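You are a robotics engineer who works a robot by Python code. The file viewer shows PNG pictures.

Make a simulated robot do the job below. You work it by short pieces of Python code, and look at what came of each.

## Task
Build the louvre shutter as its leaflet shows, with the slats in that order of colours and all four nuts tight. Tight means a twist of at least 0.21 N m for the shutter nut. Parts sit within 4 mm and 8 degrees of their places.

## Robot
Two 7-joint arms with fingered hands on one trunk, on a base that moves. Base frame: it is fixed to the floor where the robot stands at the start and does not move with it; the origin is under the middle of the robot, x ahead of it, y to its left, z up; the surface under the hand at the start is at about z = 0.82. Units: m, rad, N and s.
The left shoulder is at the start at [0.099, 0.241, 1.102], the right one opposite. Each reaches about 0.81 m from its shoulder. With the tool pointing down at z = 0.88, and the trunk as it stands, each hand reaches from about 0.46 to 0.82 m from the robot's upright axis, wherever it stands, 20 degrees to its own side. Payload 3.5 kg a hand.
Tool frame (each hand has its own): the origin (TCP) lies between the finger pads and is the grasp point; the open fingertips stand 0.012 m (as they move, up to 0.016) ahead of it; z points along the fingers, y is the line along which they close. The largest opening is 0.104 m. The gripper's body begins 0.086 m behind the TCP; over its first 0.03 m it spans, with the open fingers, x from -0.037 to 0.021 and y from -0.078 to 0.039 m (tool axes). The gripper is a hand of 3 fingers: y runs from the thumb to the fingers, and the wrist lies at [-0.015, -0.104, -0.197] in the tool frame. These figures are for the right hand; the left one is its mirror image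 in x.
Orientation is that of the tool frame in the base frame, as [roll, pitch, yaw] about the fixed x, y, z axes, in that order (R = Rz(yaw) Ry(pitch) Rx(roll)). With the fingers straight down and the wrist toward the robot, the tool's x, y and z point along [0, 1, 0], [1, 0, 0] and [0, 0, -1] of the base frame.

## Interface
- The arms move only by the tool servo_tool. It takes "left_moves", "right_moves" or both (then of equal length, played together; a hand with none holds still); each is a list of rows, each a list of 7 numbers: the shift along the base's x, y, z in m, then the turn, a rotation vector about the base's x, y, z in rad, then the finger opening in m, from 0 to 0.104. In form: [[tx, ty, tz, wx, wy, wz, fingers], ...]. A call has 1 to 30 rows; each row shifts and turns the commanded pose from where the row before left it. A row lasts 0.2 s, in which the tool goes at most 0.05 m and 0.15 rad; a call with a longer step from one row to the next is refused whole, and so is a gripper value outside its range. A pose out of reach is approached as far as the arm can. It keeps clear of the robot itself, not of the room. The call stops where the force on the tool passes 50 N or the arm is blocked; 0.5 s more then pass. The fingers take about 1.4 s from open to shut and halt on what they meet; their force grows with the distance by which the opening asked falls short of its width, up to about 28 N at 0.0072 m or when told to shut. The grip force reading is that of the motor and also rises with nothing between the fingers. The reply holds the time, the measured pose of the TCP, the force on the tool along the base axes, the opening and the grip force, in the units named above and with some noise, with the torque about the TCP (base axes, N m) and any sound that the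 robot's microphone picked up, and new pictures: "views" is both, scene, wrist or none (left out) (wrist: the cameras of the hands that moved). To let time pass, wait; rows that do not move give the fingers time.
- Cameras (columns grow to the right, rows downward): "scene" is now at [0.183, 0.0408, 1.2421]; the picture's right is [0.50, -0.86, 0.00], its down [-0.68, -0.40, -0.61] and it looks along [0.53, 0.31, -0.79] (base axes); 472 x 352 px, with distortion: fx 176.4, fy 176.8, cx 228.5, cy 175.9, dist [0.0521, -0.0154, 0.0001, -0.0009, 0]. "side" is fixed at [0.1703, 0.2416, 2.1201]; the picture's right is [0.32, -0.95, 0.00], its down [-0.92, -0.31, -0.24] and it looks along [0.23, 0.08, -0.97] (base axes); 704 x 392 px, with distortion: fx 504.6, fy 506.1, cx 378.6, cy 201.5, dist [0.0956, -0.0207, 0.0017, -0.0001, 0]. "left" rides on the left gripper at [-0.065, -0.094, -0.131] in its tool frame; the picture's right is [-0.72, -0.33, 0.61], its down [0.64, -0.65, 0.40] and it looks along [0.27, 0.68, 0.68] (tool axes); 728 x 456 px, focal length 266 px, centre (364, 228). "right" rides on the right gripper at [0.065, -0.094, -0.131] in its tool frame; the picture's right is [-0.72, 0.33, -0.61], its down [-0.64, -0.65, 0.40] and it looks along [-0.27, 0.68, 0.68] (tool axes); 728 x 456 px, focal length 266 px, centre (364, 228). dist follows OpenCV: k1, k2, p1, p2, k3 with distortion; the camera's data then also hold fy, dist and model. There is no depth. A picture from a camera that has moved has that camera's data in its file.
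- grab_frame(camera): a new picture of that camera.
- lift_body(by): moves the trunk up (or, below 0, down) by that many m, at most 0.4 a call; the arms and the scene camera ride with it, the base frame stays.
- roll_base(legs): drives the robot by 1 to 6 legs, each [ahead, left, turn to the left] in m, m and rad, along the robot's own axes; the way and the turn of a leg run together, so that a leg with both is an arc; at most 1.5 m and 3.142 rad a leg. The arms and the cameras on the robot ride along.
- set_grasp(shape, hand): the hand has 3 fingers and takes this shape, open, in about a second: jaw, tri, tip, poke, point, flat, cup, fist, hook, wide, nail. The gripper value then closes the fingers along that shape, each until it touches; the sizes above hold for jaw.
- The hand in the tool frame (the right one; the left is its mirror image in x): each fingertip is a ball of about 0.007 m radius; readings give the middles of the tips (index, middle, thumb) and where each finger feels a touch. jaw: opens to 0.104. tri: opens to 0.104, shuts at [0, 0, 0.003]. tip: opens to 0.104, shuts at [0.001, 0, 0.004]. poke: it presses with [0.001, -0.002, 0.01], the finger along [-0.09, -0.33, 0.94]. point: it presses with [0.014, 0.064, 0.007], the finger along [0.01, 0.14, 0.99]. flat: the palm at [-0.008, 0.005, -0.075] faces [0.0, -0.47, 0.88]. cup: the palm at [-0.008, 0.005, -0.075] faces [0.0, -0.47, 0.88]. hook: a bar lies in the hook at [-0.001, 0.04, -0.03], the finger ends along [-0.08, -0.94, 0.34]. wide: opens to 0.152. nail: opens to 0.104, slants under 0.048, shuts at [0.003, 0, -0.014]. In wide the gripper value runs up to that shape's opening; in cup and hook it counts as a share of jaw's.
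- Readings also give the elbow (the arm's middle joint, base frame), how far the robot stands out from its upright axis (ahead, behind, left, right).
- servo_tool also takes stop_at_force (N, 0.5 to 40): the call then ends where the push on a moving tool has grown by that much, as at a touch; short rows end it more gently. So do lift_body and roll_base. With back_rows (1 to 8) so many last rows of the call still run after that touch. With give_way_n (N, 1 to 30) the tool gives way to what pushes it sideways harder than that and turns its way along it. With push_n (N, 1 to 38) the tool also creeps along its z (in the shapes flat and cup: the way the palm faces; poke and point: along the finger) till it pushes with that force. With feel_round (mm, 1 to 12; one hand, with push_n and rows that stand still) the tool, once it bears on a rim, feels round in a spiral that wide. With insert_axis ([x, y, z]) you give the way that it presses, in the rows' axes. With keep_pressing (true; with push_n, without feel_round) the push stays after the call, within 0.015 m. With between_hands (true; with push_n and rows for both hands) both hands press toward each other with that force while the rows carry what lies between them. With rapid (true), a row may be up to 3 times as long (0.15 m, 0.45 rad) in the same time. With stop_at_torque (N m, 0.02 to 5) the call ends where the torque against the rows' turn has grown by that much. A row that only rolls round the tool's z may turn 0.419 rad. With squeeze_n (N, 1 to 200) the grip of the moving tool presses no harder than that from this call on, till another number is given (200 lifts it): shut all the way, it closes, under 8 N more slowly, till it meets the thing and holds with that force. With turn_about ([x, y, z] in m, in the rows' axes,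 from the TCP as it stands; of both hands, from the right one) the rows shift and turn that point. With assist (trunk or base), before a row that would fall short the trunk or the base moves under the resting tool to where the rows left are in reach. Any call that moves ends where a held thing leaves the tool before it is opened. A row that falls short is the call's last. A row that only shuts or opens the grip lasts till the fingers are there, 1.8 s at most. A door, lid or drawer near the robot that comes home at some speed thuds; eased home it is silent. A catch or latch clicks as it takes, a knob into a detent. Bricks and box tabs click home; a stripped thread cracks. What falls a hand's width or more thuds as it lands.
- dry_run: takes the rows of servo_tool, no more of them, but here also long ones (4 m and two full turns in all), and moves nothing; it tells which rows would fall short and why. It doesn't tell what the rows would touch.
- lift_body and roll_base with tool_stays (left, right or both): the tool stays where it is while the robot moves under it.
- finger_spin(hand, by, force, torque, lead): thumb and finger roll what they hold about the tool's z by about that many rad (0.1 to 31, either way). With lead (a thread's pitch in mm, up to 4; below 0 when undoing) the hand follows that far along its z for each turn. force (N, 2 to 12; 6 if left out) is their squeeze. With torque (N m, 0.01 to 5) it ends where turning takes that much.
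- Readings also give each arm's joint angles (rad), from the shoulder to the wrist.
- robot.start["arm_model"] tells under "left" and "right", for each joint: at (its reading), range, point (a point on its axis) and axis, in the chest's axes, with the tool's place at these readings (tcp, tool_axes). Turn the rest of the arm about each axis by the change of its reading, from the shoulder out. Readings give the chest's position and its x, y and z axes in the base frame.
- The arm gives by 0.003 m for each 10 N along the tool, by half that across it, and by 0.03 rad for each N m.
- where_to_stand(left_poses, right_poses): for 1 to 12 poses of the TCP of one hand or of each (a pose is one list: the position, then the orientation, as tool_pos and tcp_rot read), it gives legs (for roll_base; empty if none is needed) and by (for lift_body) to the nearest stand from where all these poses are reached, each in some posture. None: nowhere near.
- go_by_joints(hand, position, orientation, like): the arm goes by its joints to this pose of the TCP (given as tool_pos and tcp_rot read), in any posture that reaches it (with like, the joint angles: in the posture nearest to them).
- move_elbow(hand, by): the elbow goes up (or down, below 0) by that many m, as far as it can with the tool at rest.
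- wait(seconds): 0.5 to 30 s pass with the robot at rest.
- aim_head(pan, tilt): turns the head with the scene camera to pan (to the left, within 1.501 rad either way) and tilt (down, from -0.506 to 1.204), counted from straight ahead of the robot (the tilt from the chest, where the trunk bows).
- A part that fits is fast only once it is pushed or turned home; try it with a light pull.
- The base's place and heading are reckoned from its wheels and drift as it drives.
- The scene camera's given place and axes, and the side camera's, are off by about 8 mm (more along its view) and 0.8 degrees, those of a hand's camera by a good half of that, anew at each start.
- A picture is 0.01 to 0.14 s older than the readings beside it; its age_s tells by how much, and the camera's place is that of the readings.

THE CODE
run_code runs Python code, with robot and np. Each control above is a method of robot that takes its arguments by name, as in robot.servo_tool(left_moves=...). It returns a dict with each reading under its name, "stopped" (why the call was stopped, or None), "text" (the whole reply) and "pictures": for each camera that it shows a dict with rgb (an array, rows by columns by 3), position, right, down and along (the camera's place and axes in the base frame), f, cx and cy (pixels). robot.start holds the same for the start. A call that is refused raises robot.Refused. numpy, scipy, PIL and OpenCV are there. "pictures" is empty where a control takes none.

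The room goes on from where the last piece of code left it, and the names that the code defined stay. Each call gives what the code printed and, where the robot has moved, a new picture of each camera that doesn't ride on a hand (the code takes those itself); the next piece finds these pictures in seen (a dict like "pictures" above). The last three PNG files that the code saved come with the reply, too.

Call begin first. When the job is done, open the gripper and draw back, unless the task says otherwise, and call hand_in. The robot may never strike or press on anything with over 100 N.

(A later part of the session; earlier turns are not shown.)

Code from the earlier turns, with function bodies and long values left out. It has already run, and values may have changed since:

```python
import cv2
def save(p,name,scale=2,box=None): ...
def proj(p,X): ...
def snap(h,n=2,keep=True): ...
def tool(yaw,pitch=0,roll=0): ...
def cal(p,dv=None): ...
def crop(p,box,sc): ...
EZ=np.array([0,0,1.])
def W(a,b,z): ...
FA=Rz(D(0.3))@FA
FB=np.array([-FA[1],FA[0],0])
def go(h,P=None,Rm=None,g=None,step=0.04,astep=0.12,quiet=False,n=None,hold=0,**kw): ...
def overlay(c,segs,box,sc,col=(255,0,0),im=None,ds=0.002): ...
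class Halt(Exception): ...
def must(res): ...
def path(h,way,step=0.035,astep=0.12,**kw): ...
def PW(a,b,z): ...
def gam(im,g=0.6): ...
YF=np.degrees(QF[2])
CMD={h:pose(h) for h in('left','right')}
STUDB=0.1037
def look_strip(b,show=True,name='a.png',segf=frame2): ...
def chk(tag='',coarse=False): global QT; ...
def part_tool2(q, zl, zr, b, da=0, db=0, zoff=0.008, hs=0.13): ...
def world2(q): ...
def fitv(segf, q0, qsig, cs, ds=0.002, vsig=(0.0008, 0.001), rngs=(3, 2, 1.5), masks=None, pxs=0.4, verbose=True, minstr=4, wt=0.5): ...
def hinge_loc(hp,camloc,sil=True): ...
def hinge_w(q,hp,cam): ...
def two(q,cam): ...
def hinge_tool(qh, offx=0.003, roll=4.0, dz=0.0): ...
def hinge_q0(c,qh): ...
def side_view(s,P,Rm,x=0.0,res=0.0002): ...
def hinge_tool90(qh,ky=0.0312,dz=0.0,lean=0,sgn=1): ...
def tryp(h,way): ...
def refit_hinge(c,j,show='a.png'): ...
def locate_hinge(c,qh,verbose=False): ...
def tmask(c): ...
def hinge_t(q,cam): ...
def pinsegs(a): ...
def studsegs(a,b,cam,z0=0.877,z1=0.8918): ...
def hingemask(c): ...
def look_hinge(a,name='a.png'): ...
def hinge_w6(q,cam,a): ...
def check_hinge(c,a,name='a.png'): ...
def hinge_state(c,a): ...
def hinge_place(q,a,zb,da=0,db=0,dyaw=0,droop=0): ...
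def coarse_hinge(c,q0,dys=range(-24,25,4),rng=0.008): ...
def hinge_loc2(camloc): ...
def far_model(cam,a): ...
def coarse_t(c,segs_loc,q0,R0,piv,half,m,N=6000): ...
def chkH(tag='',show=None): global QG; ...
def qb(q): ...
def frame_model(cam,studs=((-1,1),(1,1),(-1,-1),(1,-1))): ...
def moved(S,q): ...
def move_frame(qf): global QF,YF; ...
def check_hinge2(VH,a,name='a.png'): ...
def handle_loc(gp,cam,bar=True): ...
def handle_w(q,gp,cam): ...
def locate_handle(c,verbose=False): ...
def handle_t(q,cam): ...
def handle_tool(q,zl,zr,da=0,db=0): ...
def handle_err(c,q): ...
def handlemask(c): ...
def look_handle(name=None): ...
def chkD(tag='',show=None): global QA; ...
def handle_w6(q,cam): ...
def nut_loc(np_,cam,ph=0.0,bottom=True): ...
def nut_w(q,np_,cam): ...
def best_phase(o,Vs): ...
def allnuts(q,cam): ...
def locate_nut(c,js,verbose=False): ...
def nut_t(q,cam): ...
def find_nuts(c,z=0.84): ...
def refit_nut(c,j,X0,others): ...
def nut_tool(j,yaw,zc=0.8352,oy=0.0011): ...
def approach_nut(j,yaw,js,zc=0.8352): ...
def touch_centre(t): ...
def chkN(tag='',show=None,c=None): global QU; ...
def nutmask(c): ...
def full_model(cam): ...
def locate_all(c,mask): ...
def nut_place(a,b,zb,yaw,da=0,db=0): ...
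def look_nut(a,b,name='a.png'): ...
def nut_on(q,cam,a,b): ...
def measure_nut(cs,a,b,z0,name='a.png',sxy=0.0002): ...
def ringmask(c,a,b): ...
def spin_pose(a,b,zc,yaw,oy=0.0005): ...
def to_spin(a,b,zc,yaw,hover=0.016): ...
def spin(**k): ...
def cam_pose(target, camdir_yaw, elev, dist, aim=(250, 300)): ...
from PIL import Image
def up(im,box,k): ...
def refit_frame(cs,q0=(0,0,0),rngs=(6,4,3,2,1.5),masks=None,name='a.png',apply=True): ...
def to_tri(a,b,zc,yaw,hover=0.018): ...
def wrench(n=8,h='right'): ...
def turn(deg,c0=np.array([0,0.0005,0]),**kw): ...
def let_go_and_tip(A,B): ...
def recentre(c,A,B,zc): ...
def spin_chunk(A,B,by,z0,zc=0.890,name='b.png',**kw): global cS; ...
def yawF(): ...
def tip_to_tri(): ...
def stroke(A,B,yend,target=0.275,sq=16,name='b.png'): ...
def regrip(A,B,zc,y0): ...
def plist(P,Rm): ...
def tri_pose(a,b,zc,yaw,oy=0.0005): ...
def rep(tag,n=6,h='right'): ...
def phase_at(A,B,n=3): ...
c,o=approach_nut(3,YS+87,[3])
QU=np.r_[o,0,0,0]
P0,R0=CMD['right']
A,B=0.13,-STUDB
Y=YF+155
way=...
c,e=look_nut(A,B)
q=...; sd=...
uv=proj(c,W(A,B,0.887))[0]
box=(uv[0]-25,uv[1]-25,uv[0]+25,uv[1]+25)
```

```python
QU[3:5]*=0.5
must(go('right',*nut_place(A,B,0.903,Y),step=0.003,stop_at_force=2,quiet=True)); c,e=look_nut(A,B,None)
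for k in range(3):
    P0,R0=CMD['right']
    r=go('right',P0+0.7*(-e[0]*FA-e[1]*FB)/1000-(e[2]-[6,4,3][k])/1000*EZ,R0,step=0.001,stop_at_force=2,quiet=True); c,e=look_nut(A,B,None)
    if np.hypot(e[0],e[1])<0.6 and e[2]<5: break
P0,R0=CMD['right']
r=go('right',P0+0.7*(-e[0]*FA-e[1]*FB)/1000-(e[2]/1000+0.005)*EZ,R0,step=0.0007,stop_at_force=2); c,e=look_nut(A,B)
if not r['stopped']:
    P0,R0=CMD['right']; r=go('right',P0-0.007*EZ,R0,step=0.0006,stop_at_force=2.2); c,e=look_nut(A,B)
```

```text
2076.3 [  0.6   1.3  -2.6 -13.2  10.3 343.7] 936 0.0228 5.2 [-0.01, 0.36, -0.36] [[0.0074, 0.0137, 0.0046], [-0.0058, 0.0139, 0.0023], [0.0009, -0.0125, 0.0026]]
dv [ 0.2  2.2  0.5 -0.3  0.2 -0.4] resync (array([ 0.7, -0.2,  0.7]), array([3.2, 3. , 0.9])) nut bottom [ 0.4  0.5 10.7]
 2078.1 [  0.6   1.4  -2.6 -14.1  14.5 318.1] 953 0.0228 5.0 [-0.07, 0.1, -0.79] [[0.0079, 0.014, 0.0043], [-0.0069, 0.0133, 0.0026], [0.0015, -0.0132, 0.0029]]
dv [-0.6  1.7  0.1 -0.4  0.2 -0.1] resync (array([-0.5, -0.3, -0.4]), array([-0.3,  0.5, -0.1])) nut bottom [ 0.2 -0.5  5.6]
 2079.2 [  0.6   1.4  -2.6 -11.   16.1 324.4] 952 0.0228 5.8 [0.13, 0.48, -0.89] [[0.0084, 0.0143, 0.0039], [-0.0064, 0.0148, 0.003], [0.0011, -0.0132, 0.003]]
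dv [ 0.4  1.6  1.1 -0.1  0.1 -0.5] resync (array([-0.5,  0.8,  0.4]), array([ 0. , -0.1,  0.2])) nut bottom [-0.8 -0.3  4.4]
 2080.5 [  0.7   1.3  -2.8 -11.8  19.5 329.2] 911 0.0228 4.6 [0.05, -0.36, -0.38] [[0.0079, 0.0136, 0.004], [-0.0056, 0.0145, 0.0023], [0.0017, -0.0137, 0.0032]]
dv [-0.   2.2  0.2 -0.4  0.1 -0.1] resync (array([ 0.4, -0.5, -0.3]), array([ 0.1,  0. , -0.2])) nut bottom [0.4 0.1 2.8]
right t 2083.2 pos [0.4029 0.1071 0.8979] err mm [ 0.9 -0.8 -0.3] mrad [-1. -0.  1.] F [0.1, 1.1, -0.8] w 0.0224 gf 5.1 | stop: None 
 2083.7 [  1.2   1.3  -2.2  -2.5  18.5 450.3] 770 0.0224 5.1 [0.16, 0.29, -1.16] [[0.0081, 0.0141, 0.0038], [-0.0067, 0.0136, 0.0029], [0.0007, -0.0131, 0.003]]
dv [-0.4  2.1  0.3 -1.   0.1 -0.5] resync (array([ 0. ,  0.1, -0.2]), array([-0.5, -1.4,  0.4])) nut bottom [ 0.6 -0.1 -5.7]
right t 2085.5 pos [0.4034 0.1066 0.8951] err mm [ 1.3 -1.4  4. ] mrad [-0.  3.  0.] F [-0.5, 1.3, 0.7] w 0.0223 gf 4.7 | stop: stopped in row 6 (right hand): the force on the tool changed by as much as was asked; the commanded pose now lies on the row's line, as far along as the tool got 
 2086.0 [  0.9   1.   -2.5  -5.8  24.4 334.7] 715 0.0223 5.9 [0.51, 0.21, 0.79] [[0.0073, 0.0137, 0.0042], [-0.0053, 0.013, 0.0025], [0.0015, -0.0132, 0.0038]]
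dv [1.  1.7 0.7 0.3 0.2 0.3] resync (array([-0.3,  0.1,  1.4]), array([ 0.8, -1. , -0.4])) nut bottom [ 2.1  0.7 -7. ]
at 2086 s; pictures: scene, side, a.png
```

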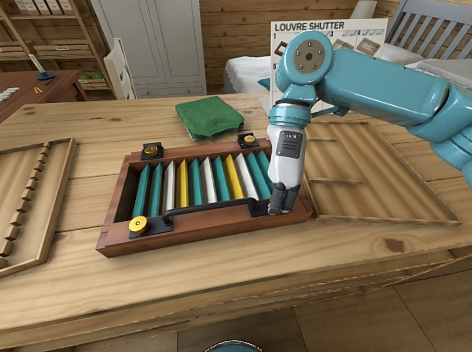

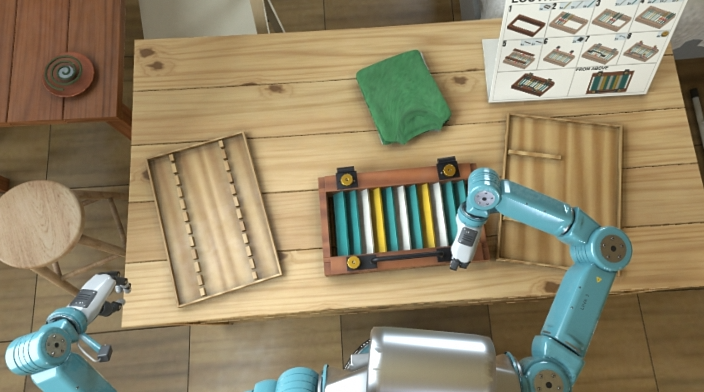

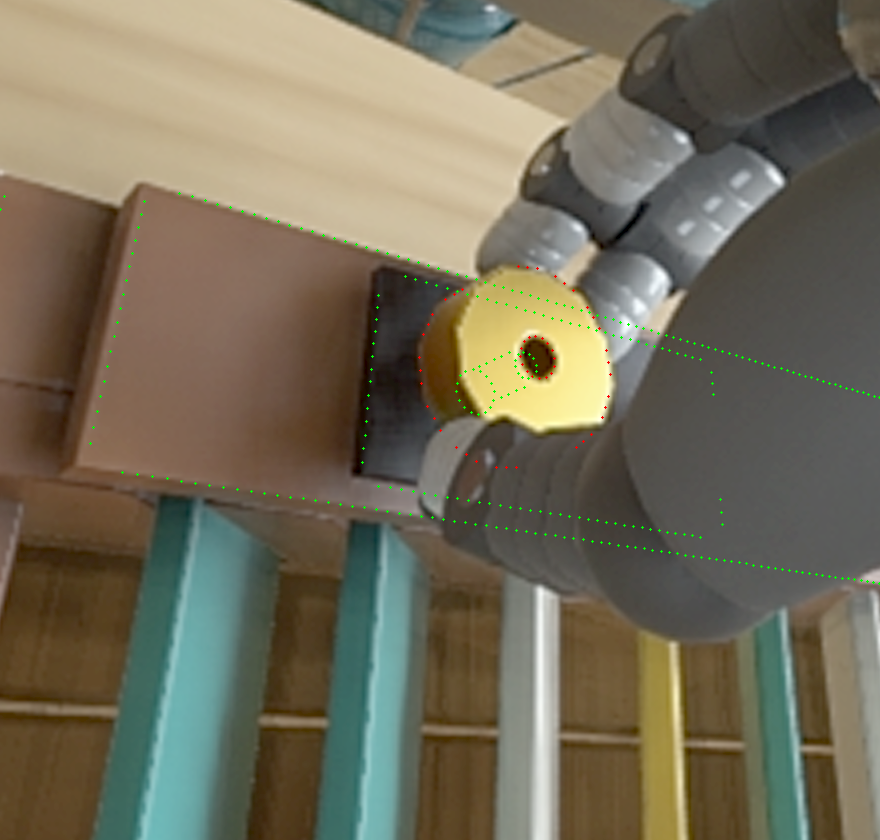

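```python
let_go_and_tip(A,B)
cS=to_spin(A,B,0.8925,YF+155)
r,q,q_=spin_chunk(A,B,12.5,0.8957,zc=0.8922,lead=1.0,torque=0.06,force=5)
if not r['stopped']: r,q,q_=spin_chunk(A,B,8.0,0.8945,zc=0.8908,lead=1.0,torque=0.06,force=5)
```

```text
nut [ -0.    0.1 898.    1.2   0.9] phase 17.6 sd z 0.34 1655
pinch centre off (a,b,z mm) [ 0.4 -0.5  0.1] [0.25, -0.01, -0.27] None
was off [ 0.4 -0.5  0.4]
None ['t: 2137.5', 'fingers rolled: 12.497', 'strokes: 18']
n [134] med [0.22]
frame moved a,b mm, deg [ 2.6 -0.6] 0.05 [[-0.   0.   0.3 -0.5  0.1  0. ]]
nut [  0.    0.1 895.6  -0.3   1.8] phase 12.3 sd z 0.32 1020
tcp [ 0.13   -0.1028  0.8938] yaw 154.5774052291826
was off [ 0.1  0.3 -0.5]
None ['t: 2166.9', 'fingers rolled: 8.011', 'strokes: 13']
n [122] med [0.2]
frame moved a,b mm, deg [ 1.1 -0.5] -0.02 [[ 0.   0.   0.3 -0.3  0.1  0. ]]
nut [  0.    0.1 894.4  -1.    0.1] phase 0.4 sd z 0.32 947
tcp [ 0.1305 -0.1029  0.8926] yaw 154.57152239813215
at 2168 s; pictures: scene, side, a.png, b.png
```

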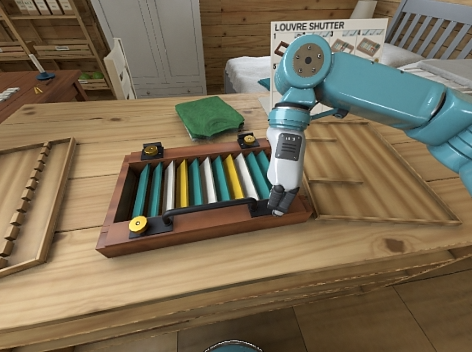

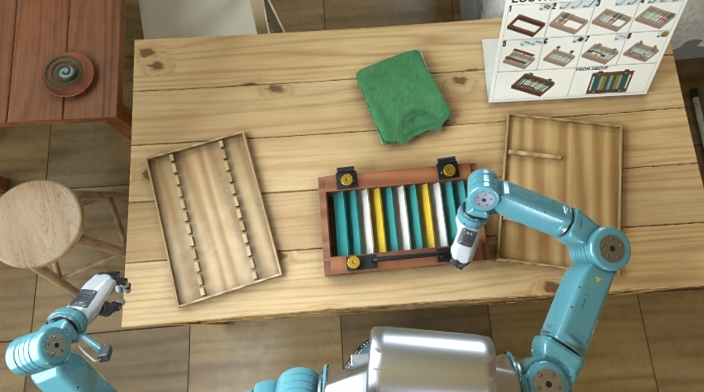

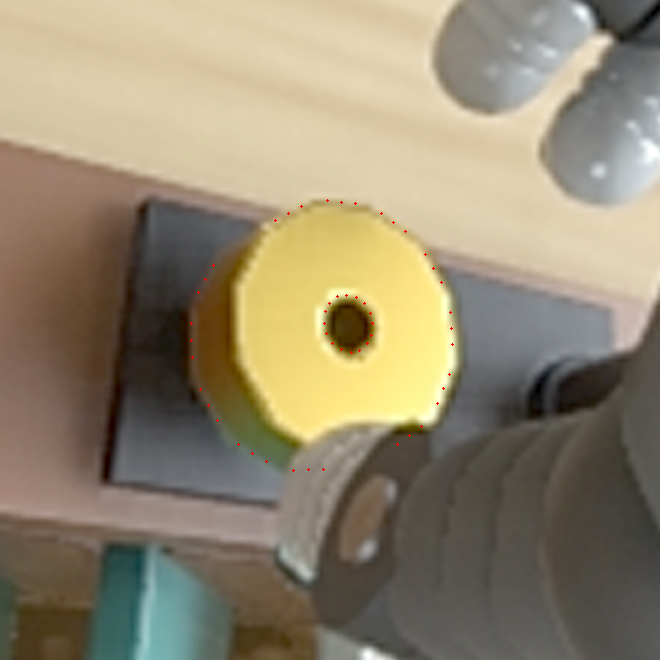

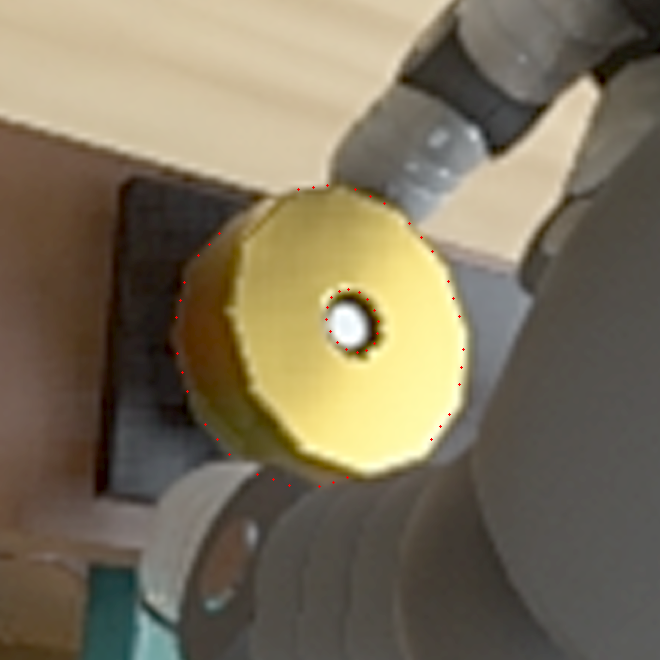

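```python
for k in range(6):
    r,q,q_=spin_chunk(A,B,1.3,0.8942,zc=0.8900,lead=1.0,torque=0.06,force=5)
    if r['stopped'] or np.hypot(*(q_[:2]+q_[2]*np.array([-B,A])))>0.0035: break
```

```text
was off [ 0.5  0.3 -0.9]
None ['t: 2175.4', 'fingers rolled: 1.292', 'strokes: 3']
n [115] med [0.22]
frame moved a,b mm, deg [ 1.5 -0.7] 0.03 [[0.  0.  0.8 0.  0.2 0. ]]
nut [  0.    0.1 894.   -0.7   0.7] phase 3.7 sd z 0.33 1093
tcp [ 0.13   -0.103   0.8933] yaw 154.55990974809097
was off [ 0.1  0.1 -0.2]
None ['t: 2185.7', 'fingers rolled: 1.292', 'strokes: 3']
n [132] med [0.25]
frame moved a,b mm, deg [ 1.7 -0.2] -0.03 [[-0.   0.   0.6 -0.3  0.1  0. ]]
nut [  0.    0.1 893.9  -1.2   0.4] phase 4.8 sd z 0.31 1090
tcp [ 0.1297 -0.1032  0.8932] yaw 154.5367874401336
was off [-0.2 -0.1 -0.3]
the twist at the wrist rose to the torque asked for ['t: 2189.9', 'fingers rolled: 0.716', 'strokes: 1', 'stopped: the twist at the wrist rose to the torque asked for']
n [118] med [0.25]
frame moved a,b mm, deg [1.8 0.1] 0.02 [[-0.   0.   0.9  0.   0.2  0. ]]
nut [  0.1   0.  893.6  -1.2   0.7] phase 23.1 sd z 0.32 908
tcp [ 0.1301 -0.103   0.8933] yaw 154.53922835835832
at 2190 s; pictures: scene, side, b.png
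```

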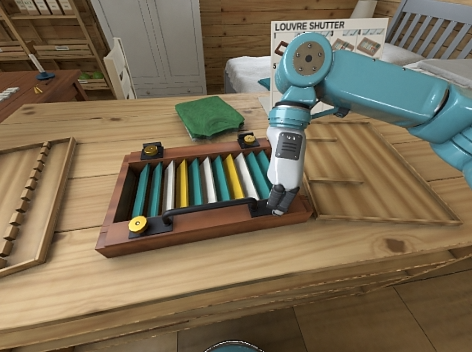

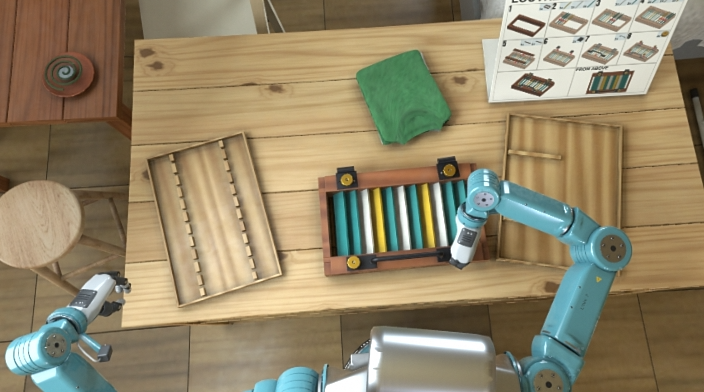

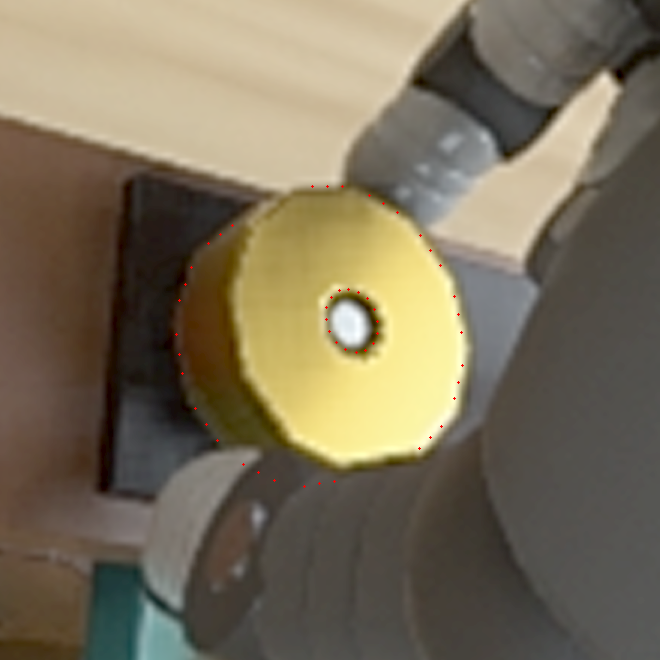

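```python
tip_to_tri()
c=cal(snap('right',n=3,keep=False)); q_,c2=refit_frame([c],rngs=(4,3,2,1.5),masks=[ringmask(c,A,B)],name=None,apply=True)
ph=phase_at(A,B,2); ph=23.1+((ph-23.1+15)%30-15)*0.6
y0=(ph+20-YF)%30
while y0+30<178: y0+=30
print('phase',ph,'start',y0)
c=to_tri(A,B,0.8903,YF+y0)
regrip(A,B,0.8903,y0)
done,Mz,q_=stroke(A,B,132,sq=20); print(done,Mz,q_)
```

```text
n [215] med [0.18]
frame moved a,b mm, deg [ 2.3 -0.7] -0.03 [[-0.   0.   0.4 -0.1  0.1  0. ]]
nut [ -0.2   0.3 894.7   3.9  -3.6] phase 25.7 sd z 0.35 1404
nut [ -0.2   0.3 894.7   3.9  -3.6] phase 25.7 sd z 0.35 1405
phase 24.65421564102094 start 170.35490118564272
grip centre off (a,b,z mm) [-0.3  0.7  0.9] [-0.18, -0.27, -0.24] None
regrip off [-0.4 -0.1  0.1]
grip yaw 170.1 Ftool [0.3 0.6 0.1] Mz -0.010 +-0.010 gf 20.0 tips x [ 9.1 -9.   1. ] y [ 18.   17.  -18.4] 
nut [ -0.    0.  893.3  -0.9  -0.3] phase 27.5 sd z 0.38 676
turn yaw 165.3 Ftool [ 3.3  0.7 -0.1] Mz 0.072 +-0.009 gf 19.8 tips x [ 9.4 -9.  -0.7] y [ 17.3  17.  -19.7] 
turn yaw 160.4 Ftool [ 0.1  0.2 -0.2] Mz 0.085 +-0.017 gf 19.8 tips x [ 9.6 -9.  -0.1] y [ 16.7  17.  -19.3] 
turn yaw 155.5 Ftool [ 0.2  0.3 -0.1] Mz 0.113 +-0.014 gf 20.1 tips x [ 9.2 -9.   1.6] y [ 16.8  17.  -19.2] 
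turn yaw 150.1 Ftool [2.  0.7 0.1] Mz 0.013 +-0.013 gf 19.6 tips x [ 8.6 -9.   1.9] y [ 16.6  17.  -19.6] 
turn yaw 145.4 Ftool [ 3.6 -0.6 -0.1] Mz 0.055 +-0.009 gf 20.1 tips x [ 9.9 -9.   0.3] y [ 16.7  17.  -18.5] 
turn yaw 140.5 Ftool [ 3.7 -0.9  0.1] Mz 0.105 +-0.018 gf 20.1 tips x [ 9.2 -9.  -0.8] y [ 14.  17. -19.] 
turn yaw 135.3 Ftool [3.7 1.2 0. ] Mz 0.120 +-0.012 gf 20.5 tips x [ 7.7 -9.   1.2] y [ 16.3  17.  -19. ] 
turn yaw 132.4 Ftool [ 4.2 -0.4  0. ] Mz 0.095 +-0.006 gf 20.0 tips x [ 9.1 -9.  -0.4] y [ 16.   17.  -19.5] 
nut [  0.1  -0.1 893.9  -2.2   1.8] phase 28.2 sd z 0.36 761
eased yaw 134.8 Ftool [2.  2.5 0.2] Mz 0.010 +-0.010 gf 20.3 tips x [ 9.1 -9.   1. ] y [ 16.   17.  -19.3] 
n [127] med [0.39]
frame moved a,b mm, deg [0.1 0.6] -0.18 [[-0.  -0.   0.3  0.1 -0.   0. ]]
False 0.095 [ 0.0001  0.0006 -0.0031]
at 2240 s; pictures: scene, side, a.png, b.png
```

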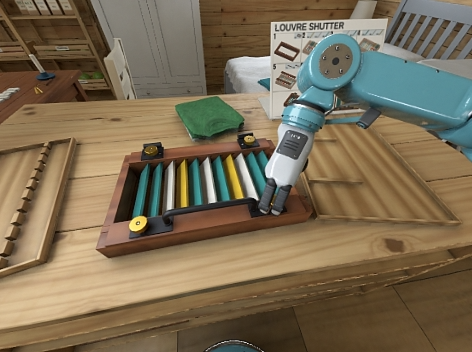

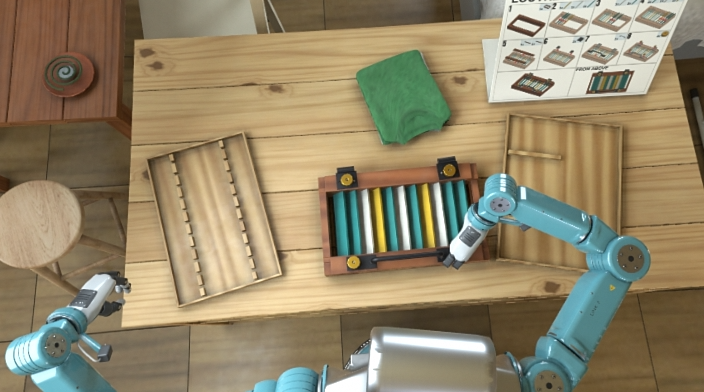

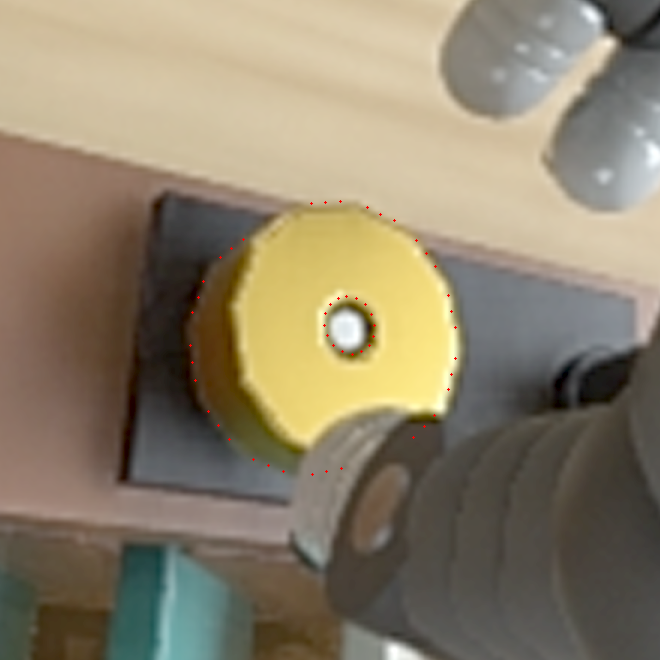

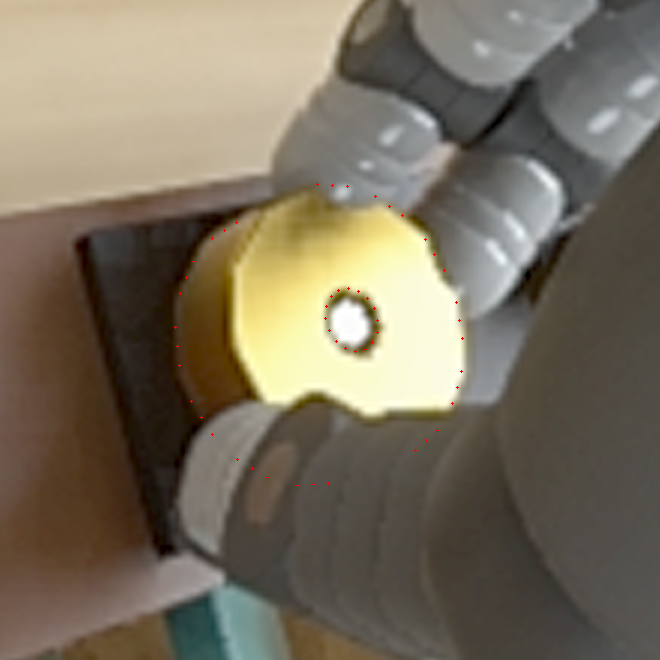

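```python
from scipy.ndimage import map_coordinates
def nut_phase(c,A,B,z=0.8938,show=None):
    c,dv=locate_all(c,ringmask(c,A,B)); m=tmask(c)
    th=np.radians(np.arange(0,360,1.5)); rr=np.arange(0.0115,0.0175,0.0001); o=W(A,B,z)
    X=o+np.stack([np.outer(np.cos(th),rr),np.outer(np.sin(th),rr),np.zeros((len(th),len(rr)))],-1)
    uv=proj(c,X.reshape(-1,3)); im=cv2.GaussianBlur(c['rgb'].astype(np.float32),(0,0),0.4)
    pol=np.stack([map_coordinates(im[...,k],[uv[:,1],uv[:,0]],order=3) for k in range(3)],-1).reshape(len(th),len(rr),3)
    yel=pol[...,0]+pol[...,1]-1.6*pol[...,2]
    g=-np.gradient(cv2.GaussianBlur(yel,(0,0),1.5),axis=1); i=np.clip(g[:,5:-5].argmax(1)+5,1,len(rr)-2); ii=np.arange(len(th))
    d=(g[ii,i-1]-g[ii,i+1])/(2*(g[ii,i-1]-2*g[ii,i]+g[ii,i+1])-1e-9); r=rr[i]+np.clip(d,-1,1)*0.0001; w=np.clip(g[ii,i],0,None); w=np.minimum(w/np.percentile(w,60),1)
    v=c['position']-o; facing=np.cos(th-np.arctan2(v[1],v[0]))
    w=w*np.where(facing>0.1,0.5,1)
    D_=np.stack([np.ones_like(th),np.cos(th),np.sin(th),np.cos(2*th),np.sin(2*th),np.cos(3*th),np.sin(3*th),np.cos(12*th),np.sin(12*th)],1)
    ww=w*(np.abs(r-0.0146)<0.0016)
    for it in range(8):
        x=np.linalg.lstsq(np.r_[D_*ww[:,None],np.diag([0,.3,.3,1,1,1,1,0,0])],np.r_[r*ww,np.zeros(9)],rcond=None)[0]; e=r-D_@x; ww=w/(1+(e/0.00025)**2)
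    ph=np.degrees(np.arctan2(x[8],x[7])/12)%30; amp=np.hypot(x[7],x[8])*1000
    if show:
        P=cv2.resize(np.clip(pol.transpose(1,0,2),0,255).astype(np.uint8),None,fx=5,fy=5,interpolation=cv2.INTER_CUBIC)
        for k in range(len(th)): cv2.circle(P,(k*5+2,int(((D_@x)[k]-rr[0])/0.0001*5+2)),1,(255,0,0),-1)
        Image.fromarray(P).save(show)
    return ph,amp,x[1:3]*1000
for k in range(3):
    c=cal(snap('right',n=3,keep=False)); print(nut_phase(c,A,B,show='a.png'))
regrip(A,B,0.8903,150)
for k in range(2):
    c=cal(snap('right',n=3,keep=False)); print(nut_phase(c,A,B,show='b.png'))
```

```text
(np.float64(22.405526981109304), np.float64(0.17990128056827956), array([0.3863, 0.0506]))
(np.float64(22.463758256541876), np.float64(0.18038087807913586), array([0.4049, 0.0349]))
(np.float64(22.438722081846265), np.float64(0.18009878206255703), array([ 0.3993, -0.021 ]))
regrip off [-0.7  0.3  0.1]
(np.float64(23.06546261578417), np.float64(0.15324309857091378), array([0.3749, 0.6505]))
(np.float64(22.607318488247593), np.float64(0.1593325320411254), array([0.361 , 0.6342]))
at 2247 s; pictures: scene, side, a.png, b.png
```

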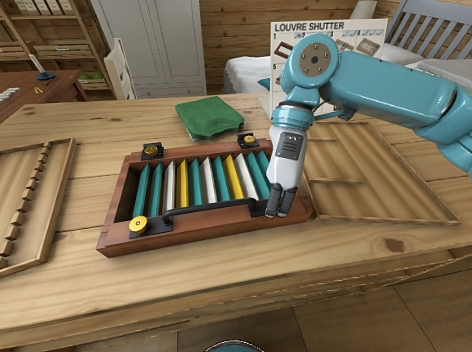

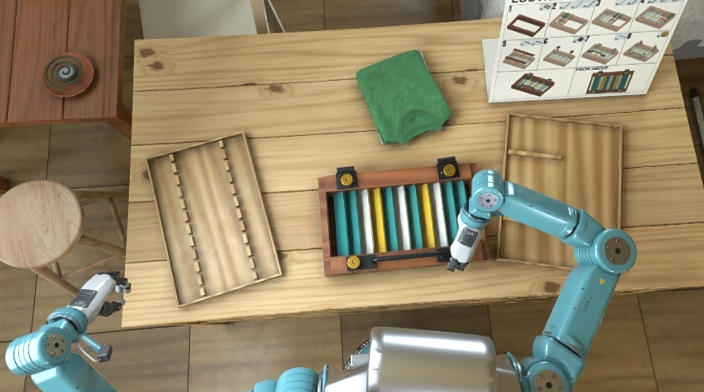

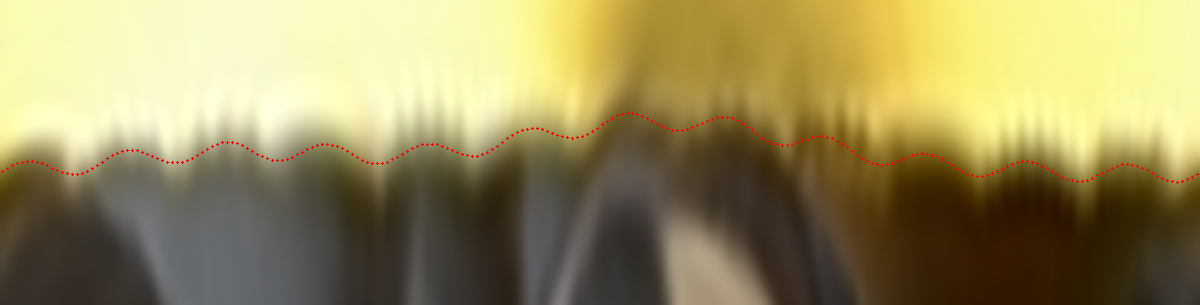

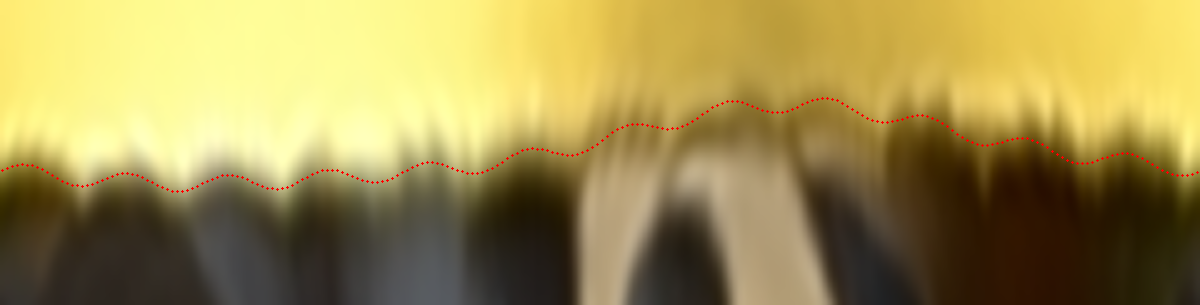

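```python
def stroke2(A,B,yend,target=0.275,sq=20,name='b.png',st0=5):
    c=cal(snap('right',n=2,keep=False)); ph0=nut_phase(c,A,B)[0]; tot=0; print('phase before',round(ph0,1))
    def track():
        nonlocal ph0,tot
        c=cal(snap('right',n=2,keep=False)); ph,amp,_=nut_phase(c,A,B); tot+=(ph0-ph+10)%30-10; ph0=ph; print('     nut turned %.1f'%tot,'amp %.2f'%amp,c['state'].get('right_touch')); return c
    go('right',g=0,hold=6,squeeze_n=6,quiet=True); go('right',g=0,hold=6,squeeze_n=sq,quiet=True); F,M,r=rep('grip',3); c=track()
    done=False; Mz=0
    while yawF()>yend+0.5:
        st=min(yawF()-yend,st0 if Mz<0.2 else 3)
        r=turn(st,stop_at_torque=0.22); print('   ',r['stopped'],r['right_moment']); F,M,r=rep('turn',4 if Mz<0.2 else 8); Mz=M[2]; c=track()
        if np.hypot(*F[:2])>8 or r.get('sound'): break
        if Mz>target:
            F,M,r=rep('again',10)
            if M[2]>target-0.015: done=True; break
    uv=proj(c,W(A,B,0.89))[0]; box=(uv[0]-55,uv[1]-55,uv[0]+55,uv[1]+55); save(gam(crop(c,box,6),0.6),name,1)
    turn(-min(6,max(0,Mz)/0.045)); F,M,r=rep('eased',2)
    go('right',g=0.034,hold=4,squeeze_n=200,quiet=True); c=track()
    q_,c2=refit_frame([c],rngs=(4,3,2,1.5),masks=[ringmask(c,A,B)],name=None,apply=False)
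    return done,Mz,q_
y0=(22.7+20-YF)%30
while y0+30<178: y0+=30
regrip(A,B,0.8900,y0)
print(stroke2(A,B,132))
```

```text
regrip off [-0.2 -0.4  0.2]
phase before 22.4
grip yaw 168.1 Ftool [-1.  -2.3  0.2] Mz -0.010 +-0.000 gf 20.0 tips x [ 8.1 -9.3  0.6] y [ 17.5  16.1 -18.6] 
     nut turned -3.4 amp 0.19 [[0.0077, 0.0137, 0.0039], [-0.0055, 0.0124, 0.0043], [0.0, -0.0133, 0.0026]]
    None [0.01, 0.01, 0.02]
turn yaw 163.4 Ftool [ 0.1 -3.3 -0. ] Mz 0.055 +-0.010 gf 20.1 tips x [ 8.1 -8.6 -1.1] y [ 17.5  15.8 -17.3] 
     nut turned -2.1 amp 0.20 [[0.0078, 0.0125, 0.0042], [-0.005, 0.0123, 0.0045], [-0.0001, -0.0139, 0.0026]]
    None [0.0, -0.01, 0.12]
turn yaw 158.6 Ftool [-1.4 -3.9  0. ] Mz 0.160 +-0.009 gf 20.3 tips x [ 7.8 -8.3 -1.4] y [ 16.1  15.6 -18.5] 
     nut turned -0.1 amp 0.16 [[0.008, 0.0133, 0.0045], [-0.0068, 0.0112, 0.0046], [-0.0003, -0.0135, 0.0032]]
    None [0.06, 0.02, 0.18]
turn yaw 153.5 Ftool [-3.1 -3.5 -0.2] Mz 0.163 +-0.006 gf 20.5 tips x [ 7.8 -8.  -0.8] y [ 16.1  15.4 -19.8] 
     nut turned 6.2 amp 0.22 [[0.0083, 0.013, 0.0046], [-0.0069, 0.0115, 0.0037], [0.0008, -0.0134, 0.003]]
    None [0.01, 0.01, 0.2]
turn yaw 148.5 Ftool [-3.1 -2.5 -0.1] Mz 0.188 +-0.011 gf 20.0 tips x [ 7.8 -8.   0.8] y [ 16.1  15.4 -19.6] 
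     nut turned 13.6 amp 0.22 [[0.0073, 0.0132, 0.0043], [-0.0059, 0.0114, 0.0039], [0.0007, -0.014, 0.0029]]
    None [-0.02, 0.03, 0.19]
turn yaw 143.6 Ftool [-3.2 -0.5  0.1] Mz 0.178 +-0.018 gf 19.9 tips x [ 9.3 -8.   0.9] y [ 16.4  15.4 -17.9] 
     nut turned 16.1 amp 0.26 [[0.0075, 0.0135, 0.0034], [-0.0072, 0.0108, 0.0041], [0.001, -0.014, 0.003]]
    None [-0.02, -0.03, 0.2]
turn yaw 138.6 Ftool [-3.9 -1.9  0.1] Mz 0.210 +-0.015 gf 19.3 tips x [ 8.7 -8.  -1.6] y [ 17.   15.4 -18.4] 
     nut turned 19.0 amp 0.24 [[0.0072, 0.0133, 0.0034], [-0.0074, 0.011, 0.0042], [-0.0007, -0.014, 0.0031]]
    None [0.0, -0.01, 0.22]
turn yaw 135.5 Ftool [-3.1 -2.7 -0. ] Mz 0.225 +-0.005 gf 20.1 tips x [ 8.7 -8.   0.3] y [ 17.   15.4 -19.8] 
     nut turned 22.5 amp 0.18 [[0.0071, 0.0132, 0.0045], [-0.0056, 0.0115, 0.0044], [0.0005, -0.0135, 0.0031]]
    None [0.02, -0.01, 0.26]
turn yaw 132.5 Ftool [-4.7 -2.1  0. ] Mz 0.224 +-0.008 gf 20.4 tips x [ 7.6 -8.   0.1] y [ 18.1  15.4 -17.6] 
     nut turned 26.4 amp 0.18 [[0.0073, 0.0131, 0.0044], [-0.0058, 0.0115, 0.0042], [0.0023, -0.0146, 0.0029]]
eased yaw 137.2 Ftool [-6.  -3.  -0.1] Mz 0.105 +-0.005 gf 20.3 tips x [ 7.6 -8.   2.1] y [ 18.1  15.4 -17.4] 
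     nut turned 25.1 amp 0.16 None
n [110] med [0.35]
frame moved a,b mm, deg [0.5 0.6] -0.17 [[-0.   0.  -0.1 -0.2 -0.   0. ]]
(False, np.float64(0.22374999999999998), array([ 0.0005,  0.0006, -0.003 ]))
at 2293 s; pictures: scene, side, b.png
```

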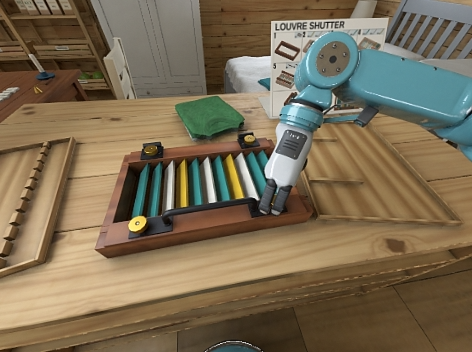

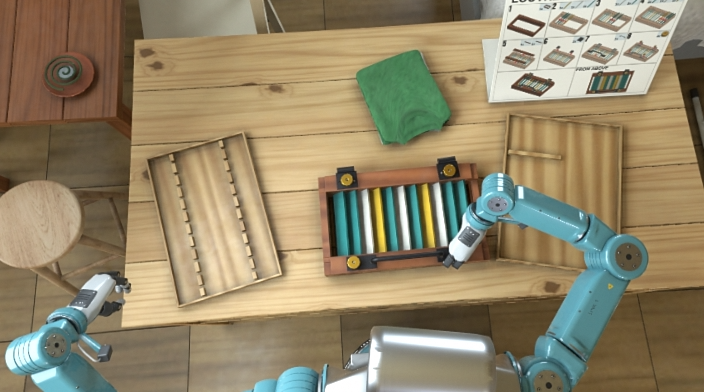

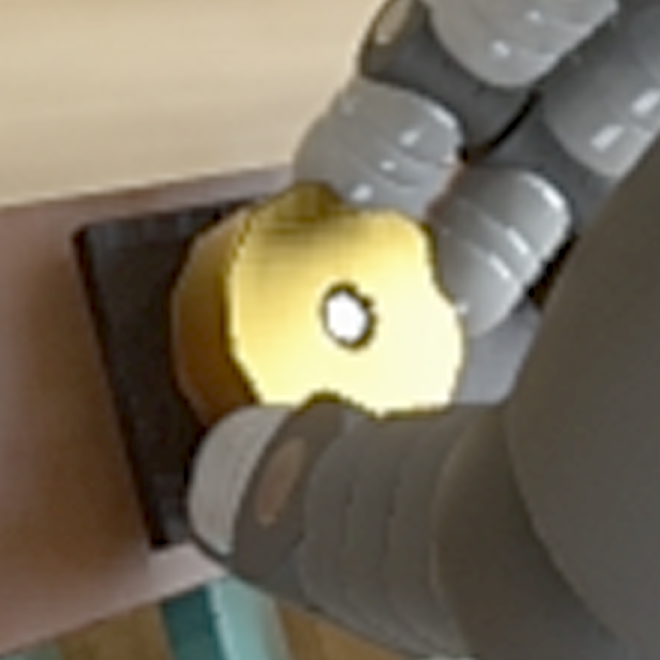

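```python
regrip(A,B,0.8900,150)
ph=nut_phase(cal(snap('right',n=3,keep=False)),A,B)[0]
y0=(ph+20-YF)%30
while y0+30<178: y0+=30
print(ph,y0)
regrip(A,B,0.8900,y0)
print(stroke2(A,B,132,sq=21))
```

```text
regrip off [0.5 0.6 0.9]
27.789059146844885 173.48974469146665
regrip off [-0.2  0.8  0.7]
phase before 26.6
grip yaw 173.6 Ftool [-0.7 -2.5  0. ] Mz 0.013 +-0.003 gf 20.9 tips x [ 8.8 -8.9 -0.8] y [ 16.5  15.9 -18. ] 
     nut turned -0.2 amp 0.13 [[0.0084, 0.0139, 0.0041], [-0.0074, 0.0121, 0.0037], [0.0016, -0.0147, 0.003]]
    None [-0.02, -0.07, 0.16]
turn yaw 169.2 Ftool [-0.2 -2.9 -0.1] Mz 0.173 +-0.010 gf 20.6 tips x [ 9.2 -8.9 -1.4] y [ 16.2  15.9 -18.8] 
     nut turned -1.2 amp 0.18 [[0.0067, 0.0127, 0.0038], [-0.0066, 0.012, 0.0038], [0.0002, -0.0154, 0.003]]
    None [-0.01, -0.02, 0.27]
turn yaw 163.9 Ftool [-0.7 -1.4  0.1] Mz 0.250 +-0.004 gf 21.0 tips x [ 9.  -8.9 -0.7] y [ 16.4  15.9 -18.9] 
     nut turned 6.2 amp 0.22 [[0.007, 0.0128, 0.0042], [-0.0067, 0.0117, 0.0036], [0.0013, -0.015, 0.0028]]
    None [0.05, 0.0, 0.25]
turn yaw 161.2 Ftool [-1.3 -3.   0. ] Mz 0.259 +-0.007 gf 20.9 tips x [ 8.8 -8.9 -0.1] y [ 16.5  15.9 -18.8] 
     nut turned 10.3 amp 0.23 [[0.0074, 0.0132, 0.004], [-0.0072, 0.0116, 0.0042], [0.0009, -0.0155, 0.003]]
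    None [0.01, -0.07, 0.23]
turn yaw 157.8 Ftool [-2.9 -2.4 -0. ] Mz 0.264 +-0.003 gf 21.1 tips x [ 8.8 -8.9 -0.1] y [ 16.5  15.9 -18.8] 
     nut turned 13.4 amp 0.29 [[0.0068, 0.0133, 0.0037], [-0.0074, 0.0118, 0.0037], [0.0006, -0.0152, 0.0037]]
    None [0.01, 0.03, 0.25]
turn yaw 155.4 Ftool [-0.7 -3.1  0.1] Mz 0.265 +-0.007 gf 20.9 tips x [10.  -8.9 -1.9] y [ 15.5  15.9 -18.4] 
     nut turned 17.3 amp 0.12 [[0.0066, 0.0127, 0.0045], [-0.0073, 0.0122, 0.004], [0.0017, -0.0153, 0.0028]]
    None [0.04, 0.02, 0.32]
turn yaw 151.9 Ftool [-0.1 -2.3  0. ] Mz 0.244 +-0.028 gf 21.5 tips x [ 9.4 -8.9  2.2] y [ 15.4  15.9 -18.5] 
     nut turned 10.1 amp 0.12 [[0.0059, 0.0116, 0.0045], [-0.0084, 0.0121, 0.0041], [0.0057, -0.0123, 0.0021]]
    None [-0.01, 0.02, -0.08]
turn yaw 148.4 Ftool [ 8.2 -1.6 -0.1] Mz -0.221 +-0.018 gf 21.2 tips x [ 8.2 -8.9  2.1] y [ 13.8  15.9 -18.9] 
     nut turned 10.6 amp 0.12 [[0.0057, 0.0095, 0.0028], [-0.0078, 0.0118, 0.0043], [0.0, -0.0141, 0.0033]]
eased yaw 148.4 Ftool [ 7.7 -1.8 -0.1] Mz -0.240 +-0.020 gf 21.4 tips x [ 8.7 -8.9  1.4] y [ 13.4  15.9 -19.3] 
     nut turned 10.0 amp 0.20 None
n [81] med [0.17]
frame moved a,b mm, deg [-0.1 -0.1] 0.08 [[ 0.  -0.  -0.1 -0.6  0.  -0. ]]
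(False, np.float64(-0.22125), array([-0.0001, -0.0001,  0.0013]))
at 2348 s; pictures: scene, side, b.png
```

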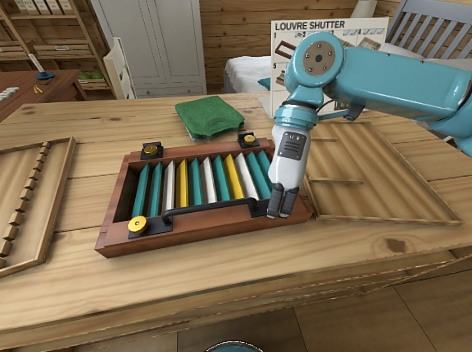

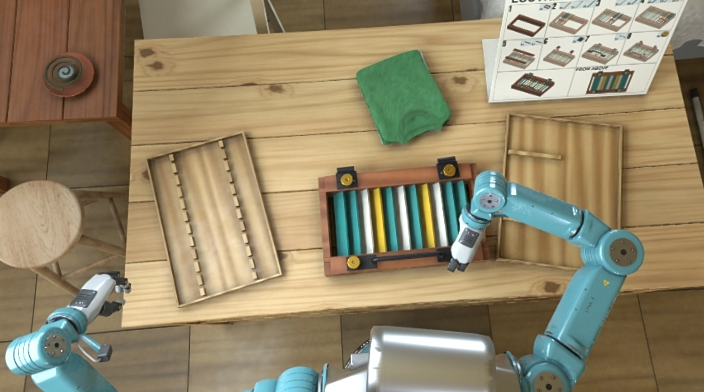

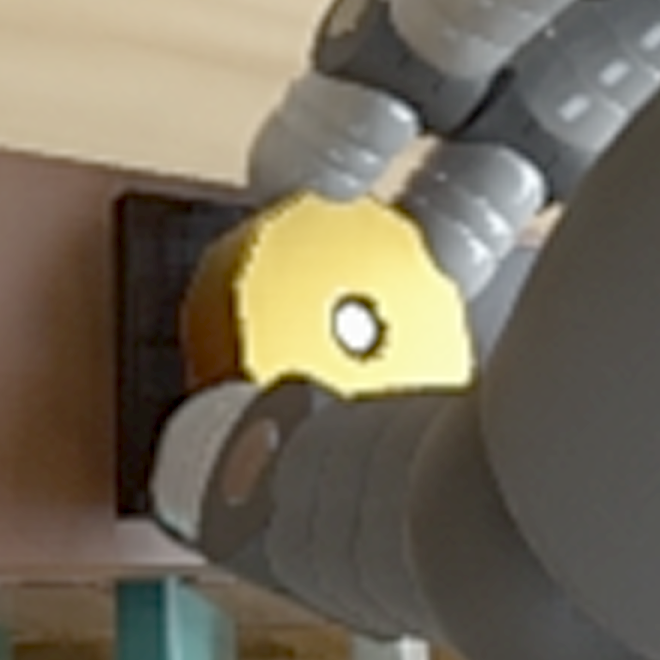

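```python
regrip(A,B,0.8900,150)
ph=nut_phase(cal(snap('right',n=3,keep=False)),A,B)[0]
y0=(ph+20-YF)%30
while y0+30<178: y0+=30
print(ph,y0)
OX=0.0013
regrip(A,B,0.8900,y0)
print(stroke2(A,B,y0-19,sq=20,target=0.262,st0=4))
```

```text
regrip off [0.1 0.2 0.1]
17.121935970647833 162.82262151526962
regrip off [-0.6  0.4  0. ]
phase before 15.9
grip yaw 163.0 Ftool [-0.1 -1.6 -0.2] Mz 0.050 +-0.012 gf 20.3 tips x [  9.1 -10.   -0.8] y [ 17.9  16.  -18.3] 
     nut turned 1.2 amp 0.14 [[0.0085, 0.0129, 0.0043], [-0.0071, 0.0123, 0.0037], [-0.0003, -0.0128, 0.0033]]
    None [0.0, 0.02, 0.1]
turn yaw 158.7 Ftool [-0.3 -0.4  0. ] Mz 0.122 +-0.006 gf 20.0 tips x [  9.3 -10.   -2. ] y [ 16.9  16.3 -17. ] 
     nut turned -2.2 amp 0.09 [[0.0072, 0.0141, 0.0033], [-0.0078, 0.012, 0.0038], [0.0003, -0.0143, 0.0034]]
    None [0.01, -0.01, 0.24]
turn yaw 155.4 Ftool [ 2.5 -0.6 -0. ] Mz 0.245 +-0.013 gf 20.6 tips x [ 9.  -8.8 -1.6] y [ 17.7  16.8 -18.5] 
     nut turned 1.7 amp 0.06 [[0.0075, 0.0139, 0.0022], [-0.007, 0.0122, 0.0043], [0.0009, -0.0137, 0.002]]
    None [-0.03, 0.01, 0.29]
turn yaw 152.3 Ftool [-0.1 -0.6  0.1] Mz 0.289 +-0.009 gf 20.3 tips x [ 7.6 -9.2 -1.4] y [ 16.3  16.5 -17.8] 
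     nut turned 5.2 amp 0.12 [[0.0058, 0.014, 0.0027], [-0.0077, 0.011, 0.004], [0.0013, -0.0145, 0.002]]
again yaw 152.2 Ftool [-0.6 -0.1  0. ] Mz 0.252 +-0.008 gf 20.1 tips x [ 8.2 -9.  -0.7] y [ 17.   16.6 -18.2] 
eased yaw 157.9 Ftool [-4.1 -1.9 -0. ] Mz 0.140 +-0.020 gf 20.0 tips x [  8.9 -10.1   0.3] y [ 18.3  14.8 -19.6] 
     nut turned 3.9 amp 0.16 None
n [163] med [0.12]
frame moved a,b mm, deg [ 2.1 -0.5] -0.02 [[-0.   0.   0.2 -0.1  0.2  0. ]]
(True, np.float64(0.28875), array([ 0.0021, -0.0005, -0.0003]))
at 2383 s; pictures: scene, side, b.png
```

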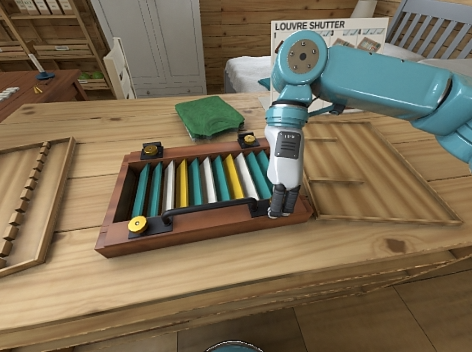

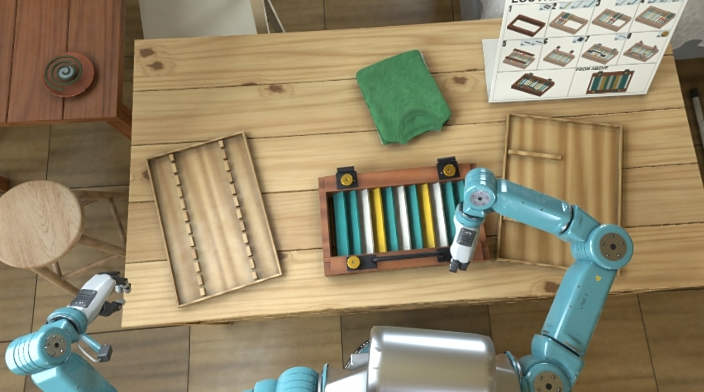

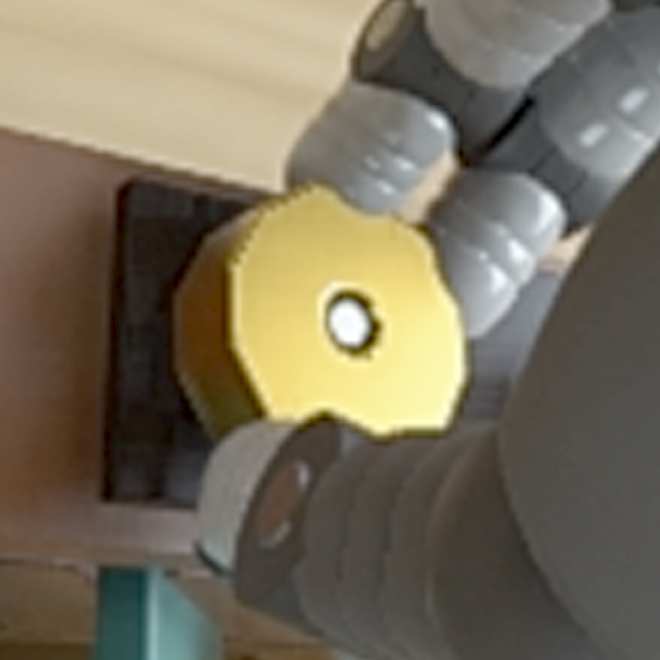

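```python
P0,R0=CMD['right']; must(go('right',P0+0.05*EZ,R0,step=0.005,stop_at_force=3,quiet=True))
path('right',[(W(0.13,-0.08,0.985),tool(YF+150)),(W(0.12,0.09,0.985),tool(YF+100))],step=0.02)
c=cal(snap('right',n=3,keep=False)); q_,c2=refit_frame([c],rngs=(4,3,2,1.5),name='a.png',apply=True)
for y in(134,120,104,66): print(y,tryp('right',[tri_pose(0.07,STUDB,0.93,YF+y),tri_pose(0.07,STUDB,0.889,YF+y)]))
print(c['state']['stands out'],c['state']['robot x, y, heading'],c['state']['right_elbow'])
```

```text
n [670] med [0.2]
frame moved a,b mm, deg [0.1 0.8] 0.08 [[-0.  -0.  -1.2  2.   1.4  0. ]]
134 (False, 'right hand would fall short: row 12, 13, 14 (row 12: joint 6 at its end (1 is at the shoulder); short by 0.003 m and 0.017 rad; th')
120 (True, '')
104 (True, '')
66 (True, '')
[0.693, 0.24, 0.702, 0.414] [-0.0315, 0.0746, 0.4] [0.4754, -0.0928, 1.1026]
at 2390 s; pictures: scene, side, a.png
```

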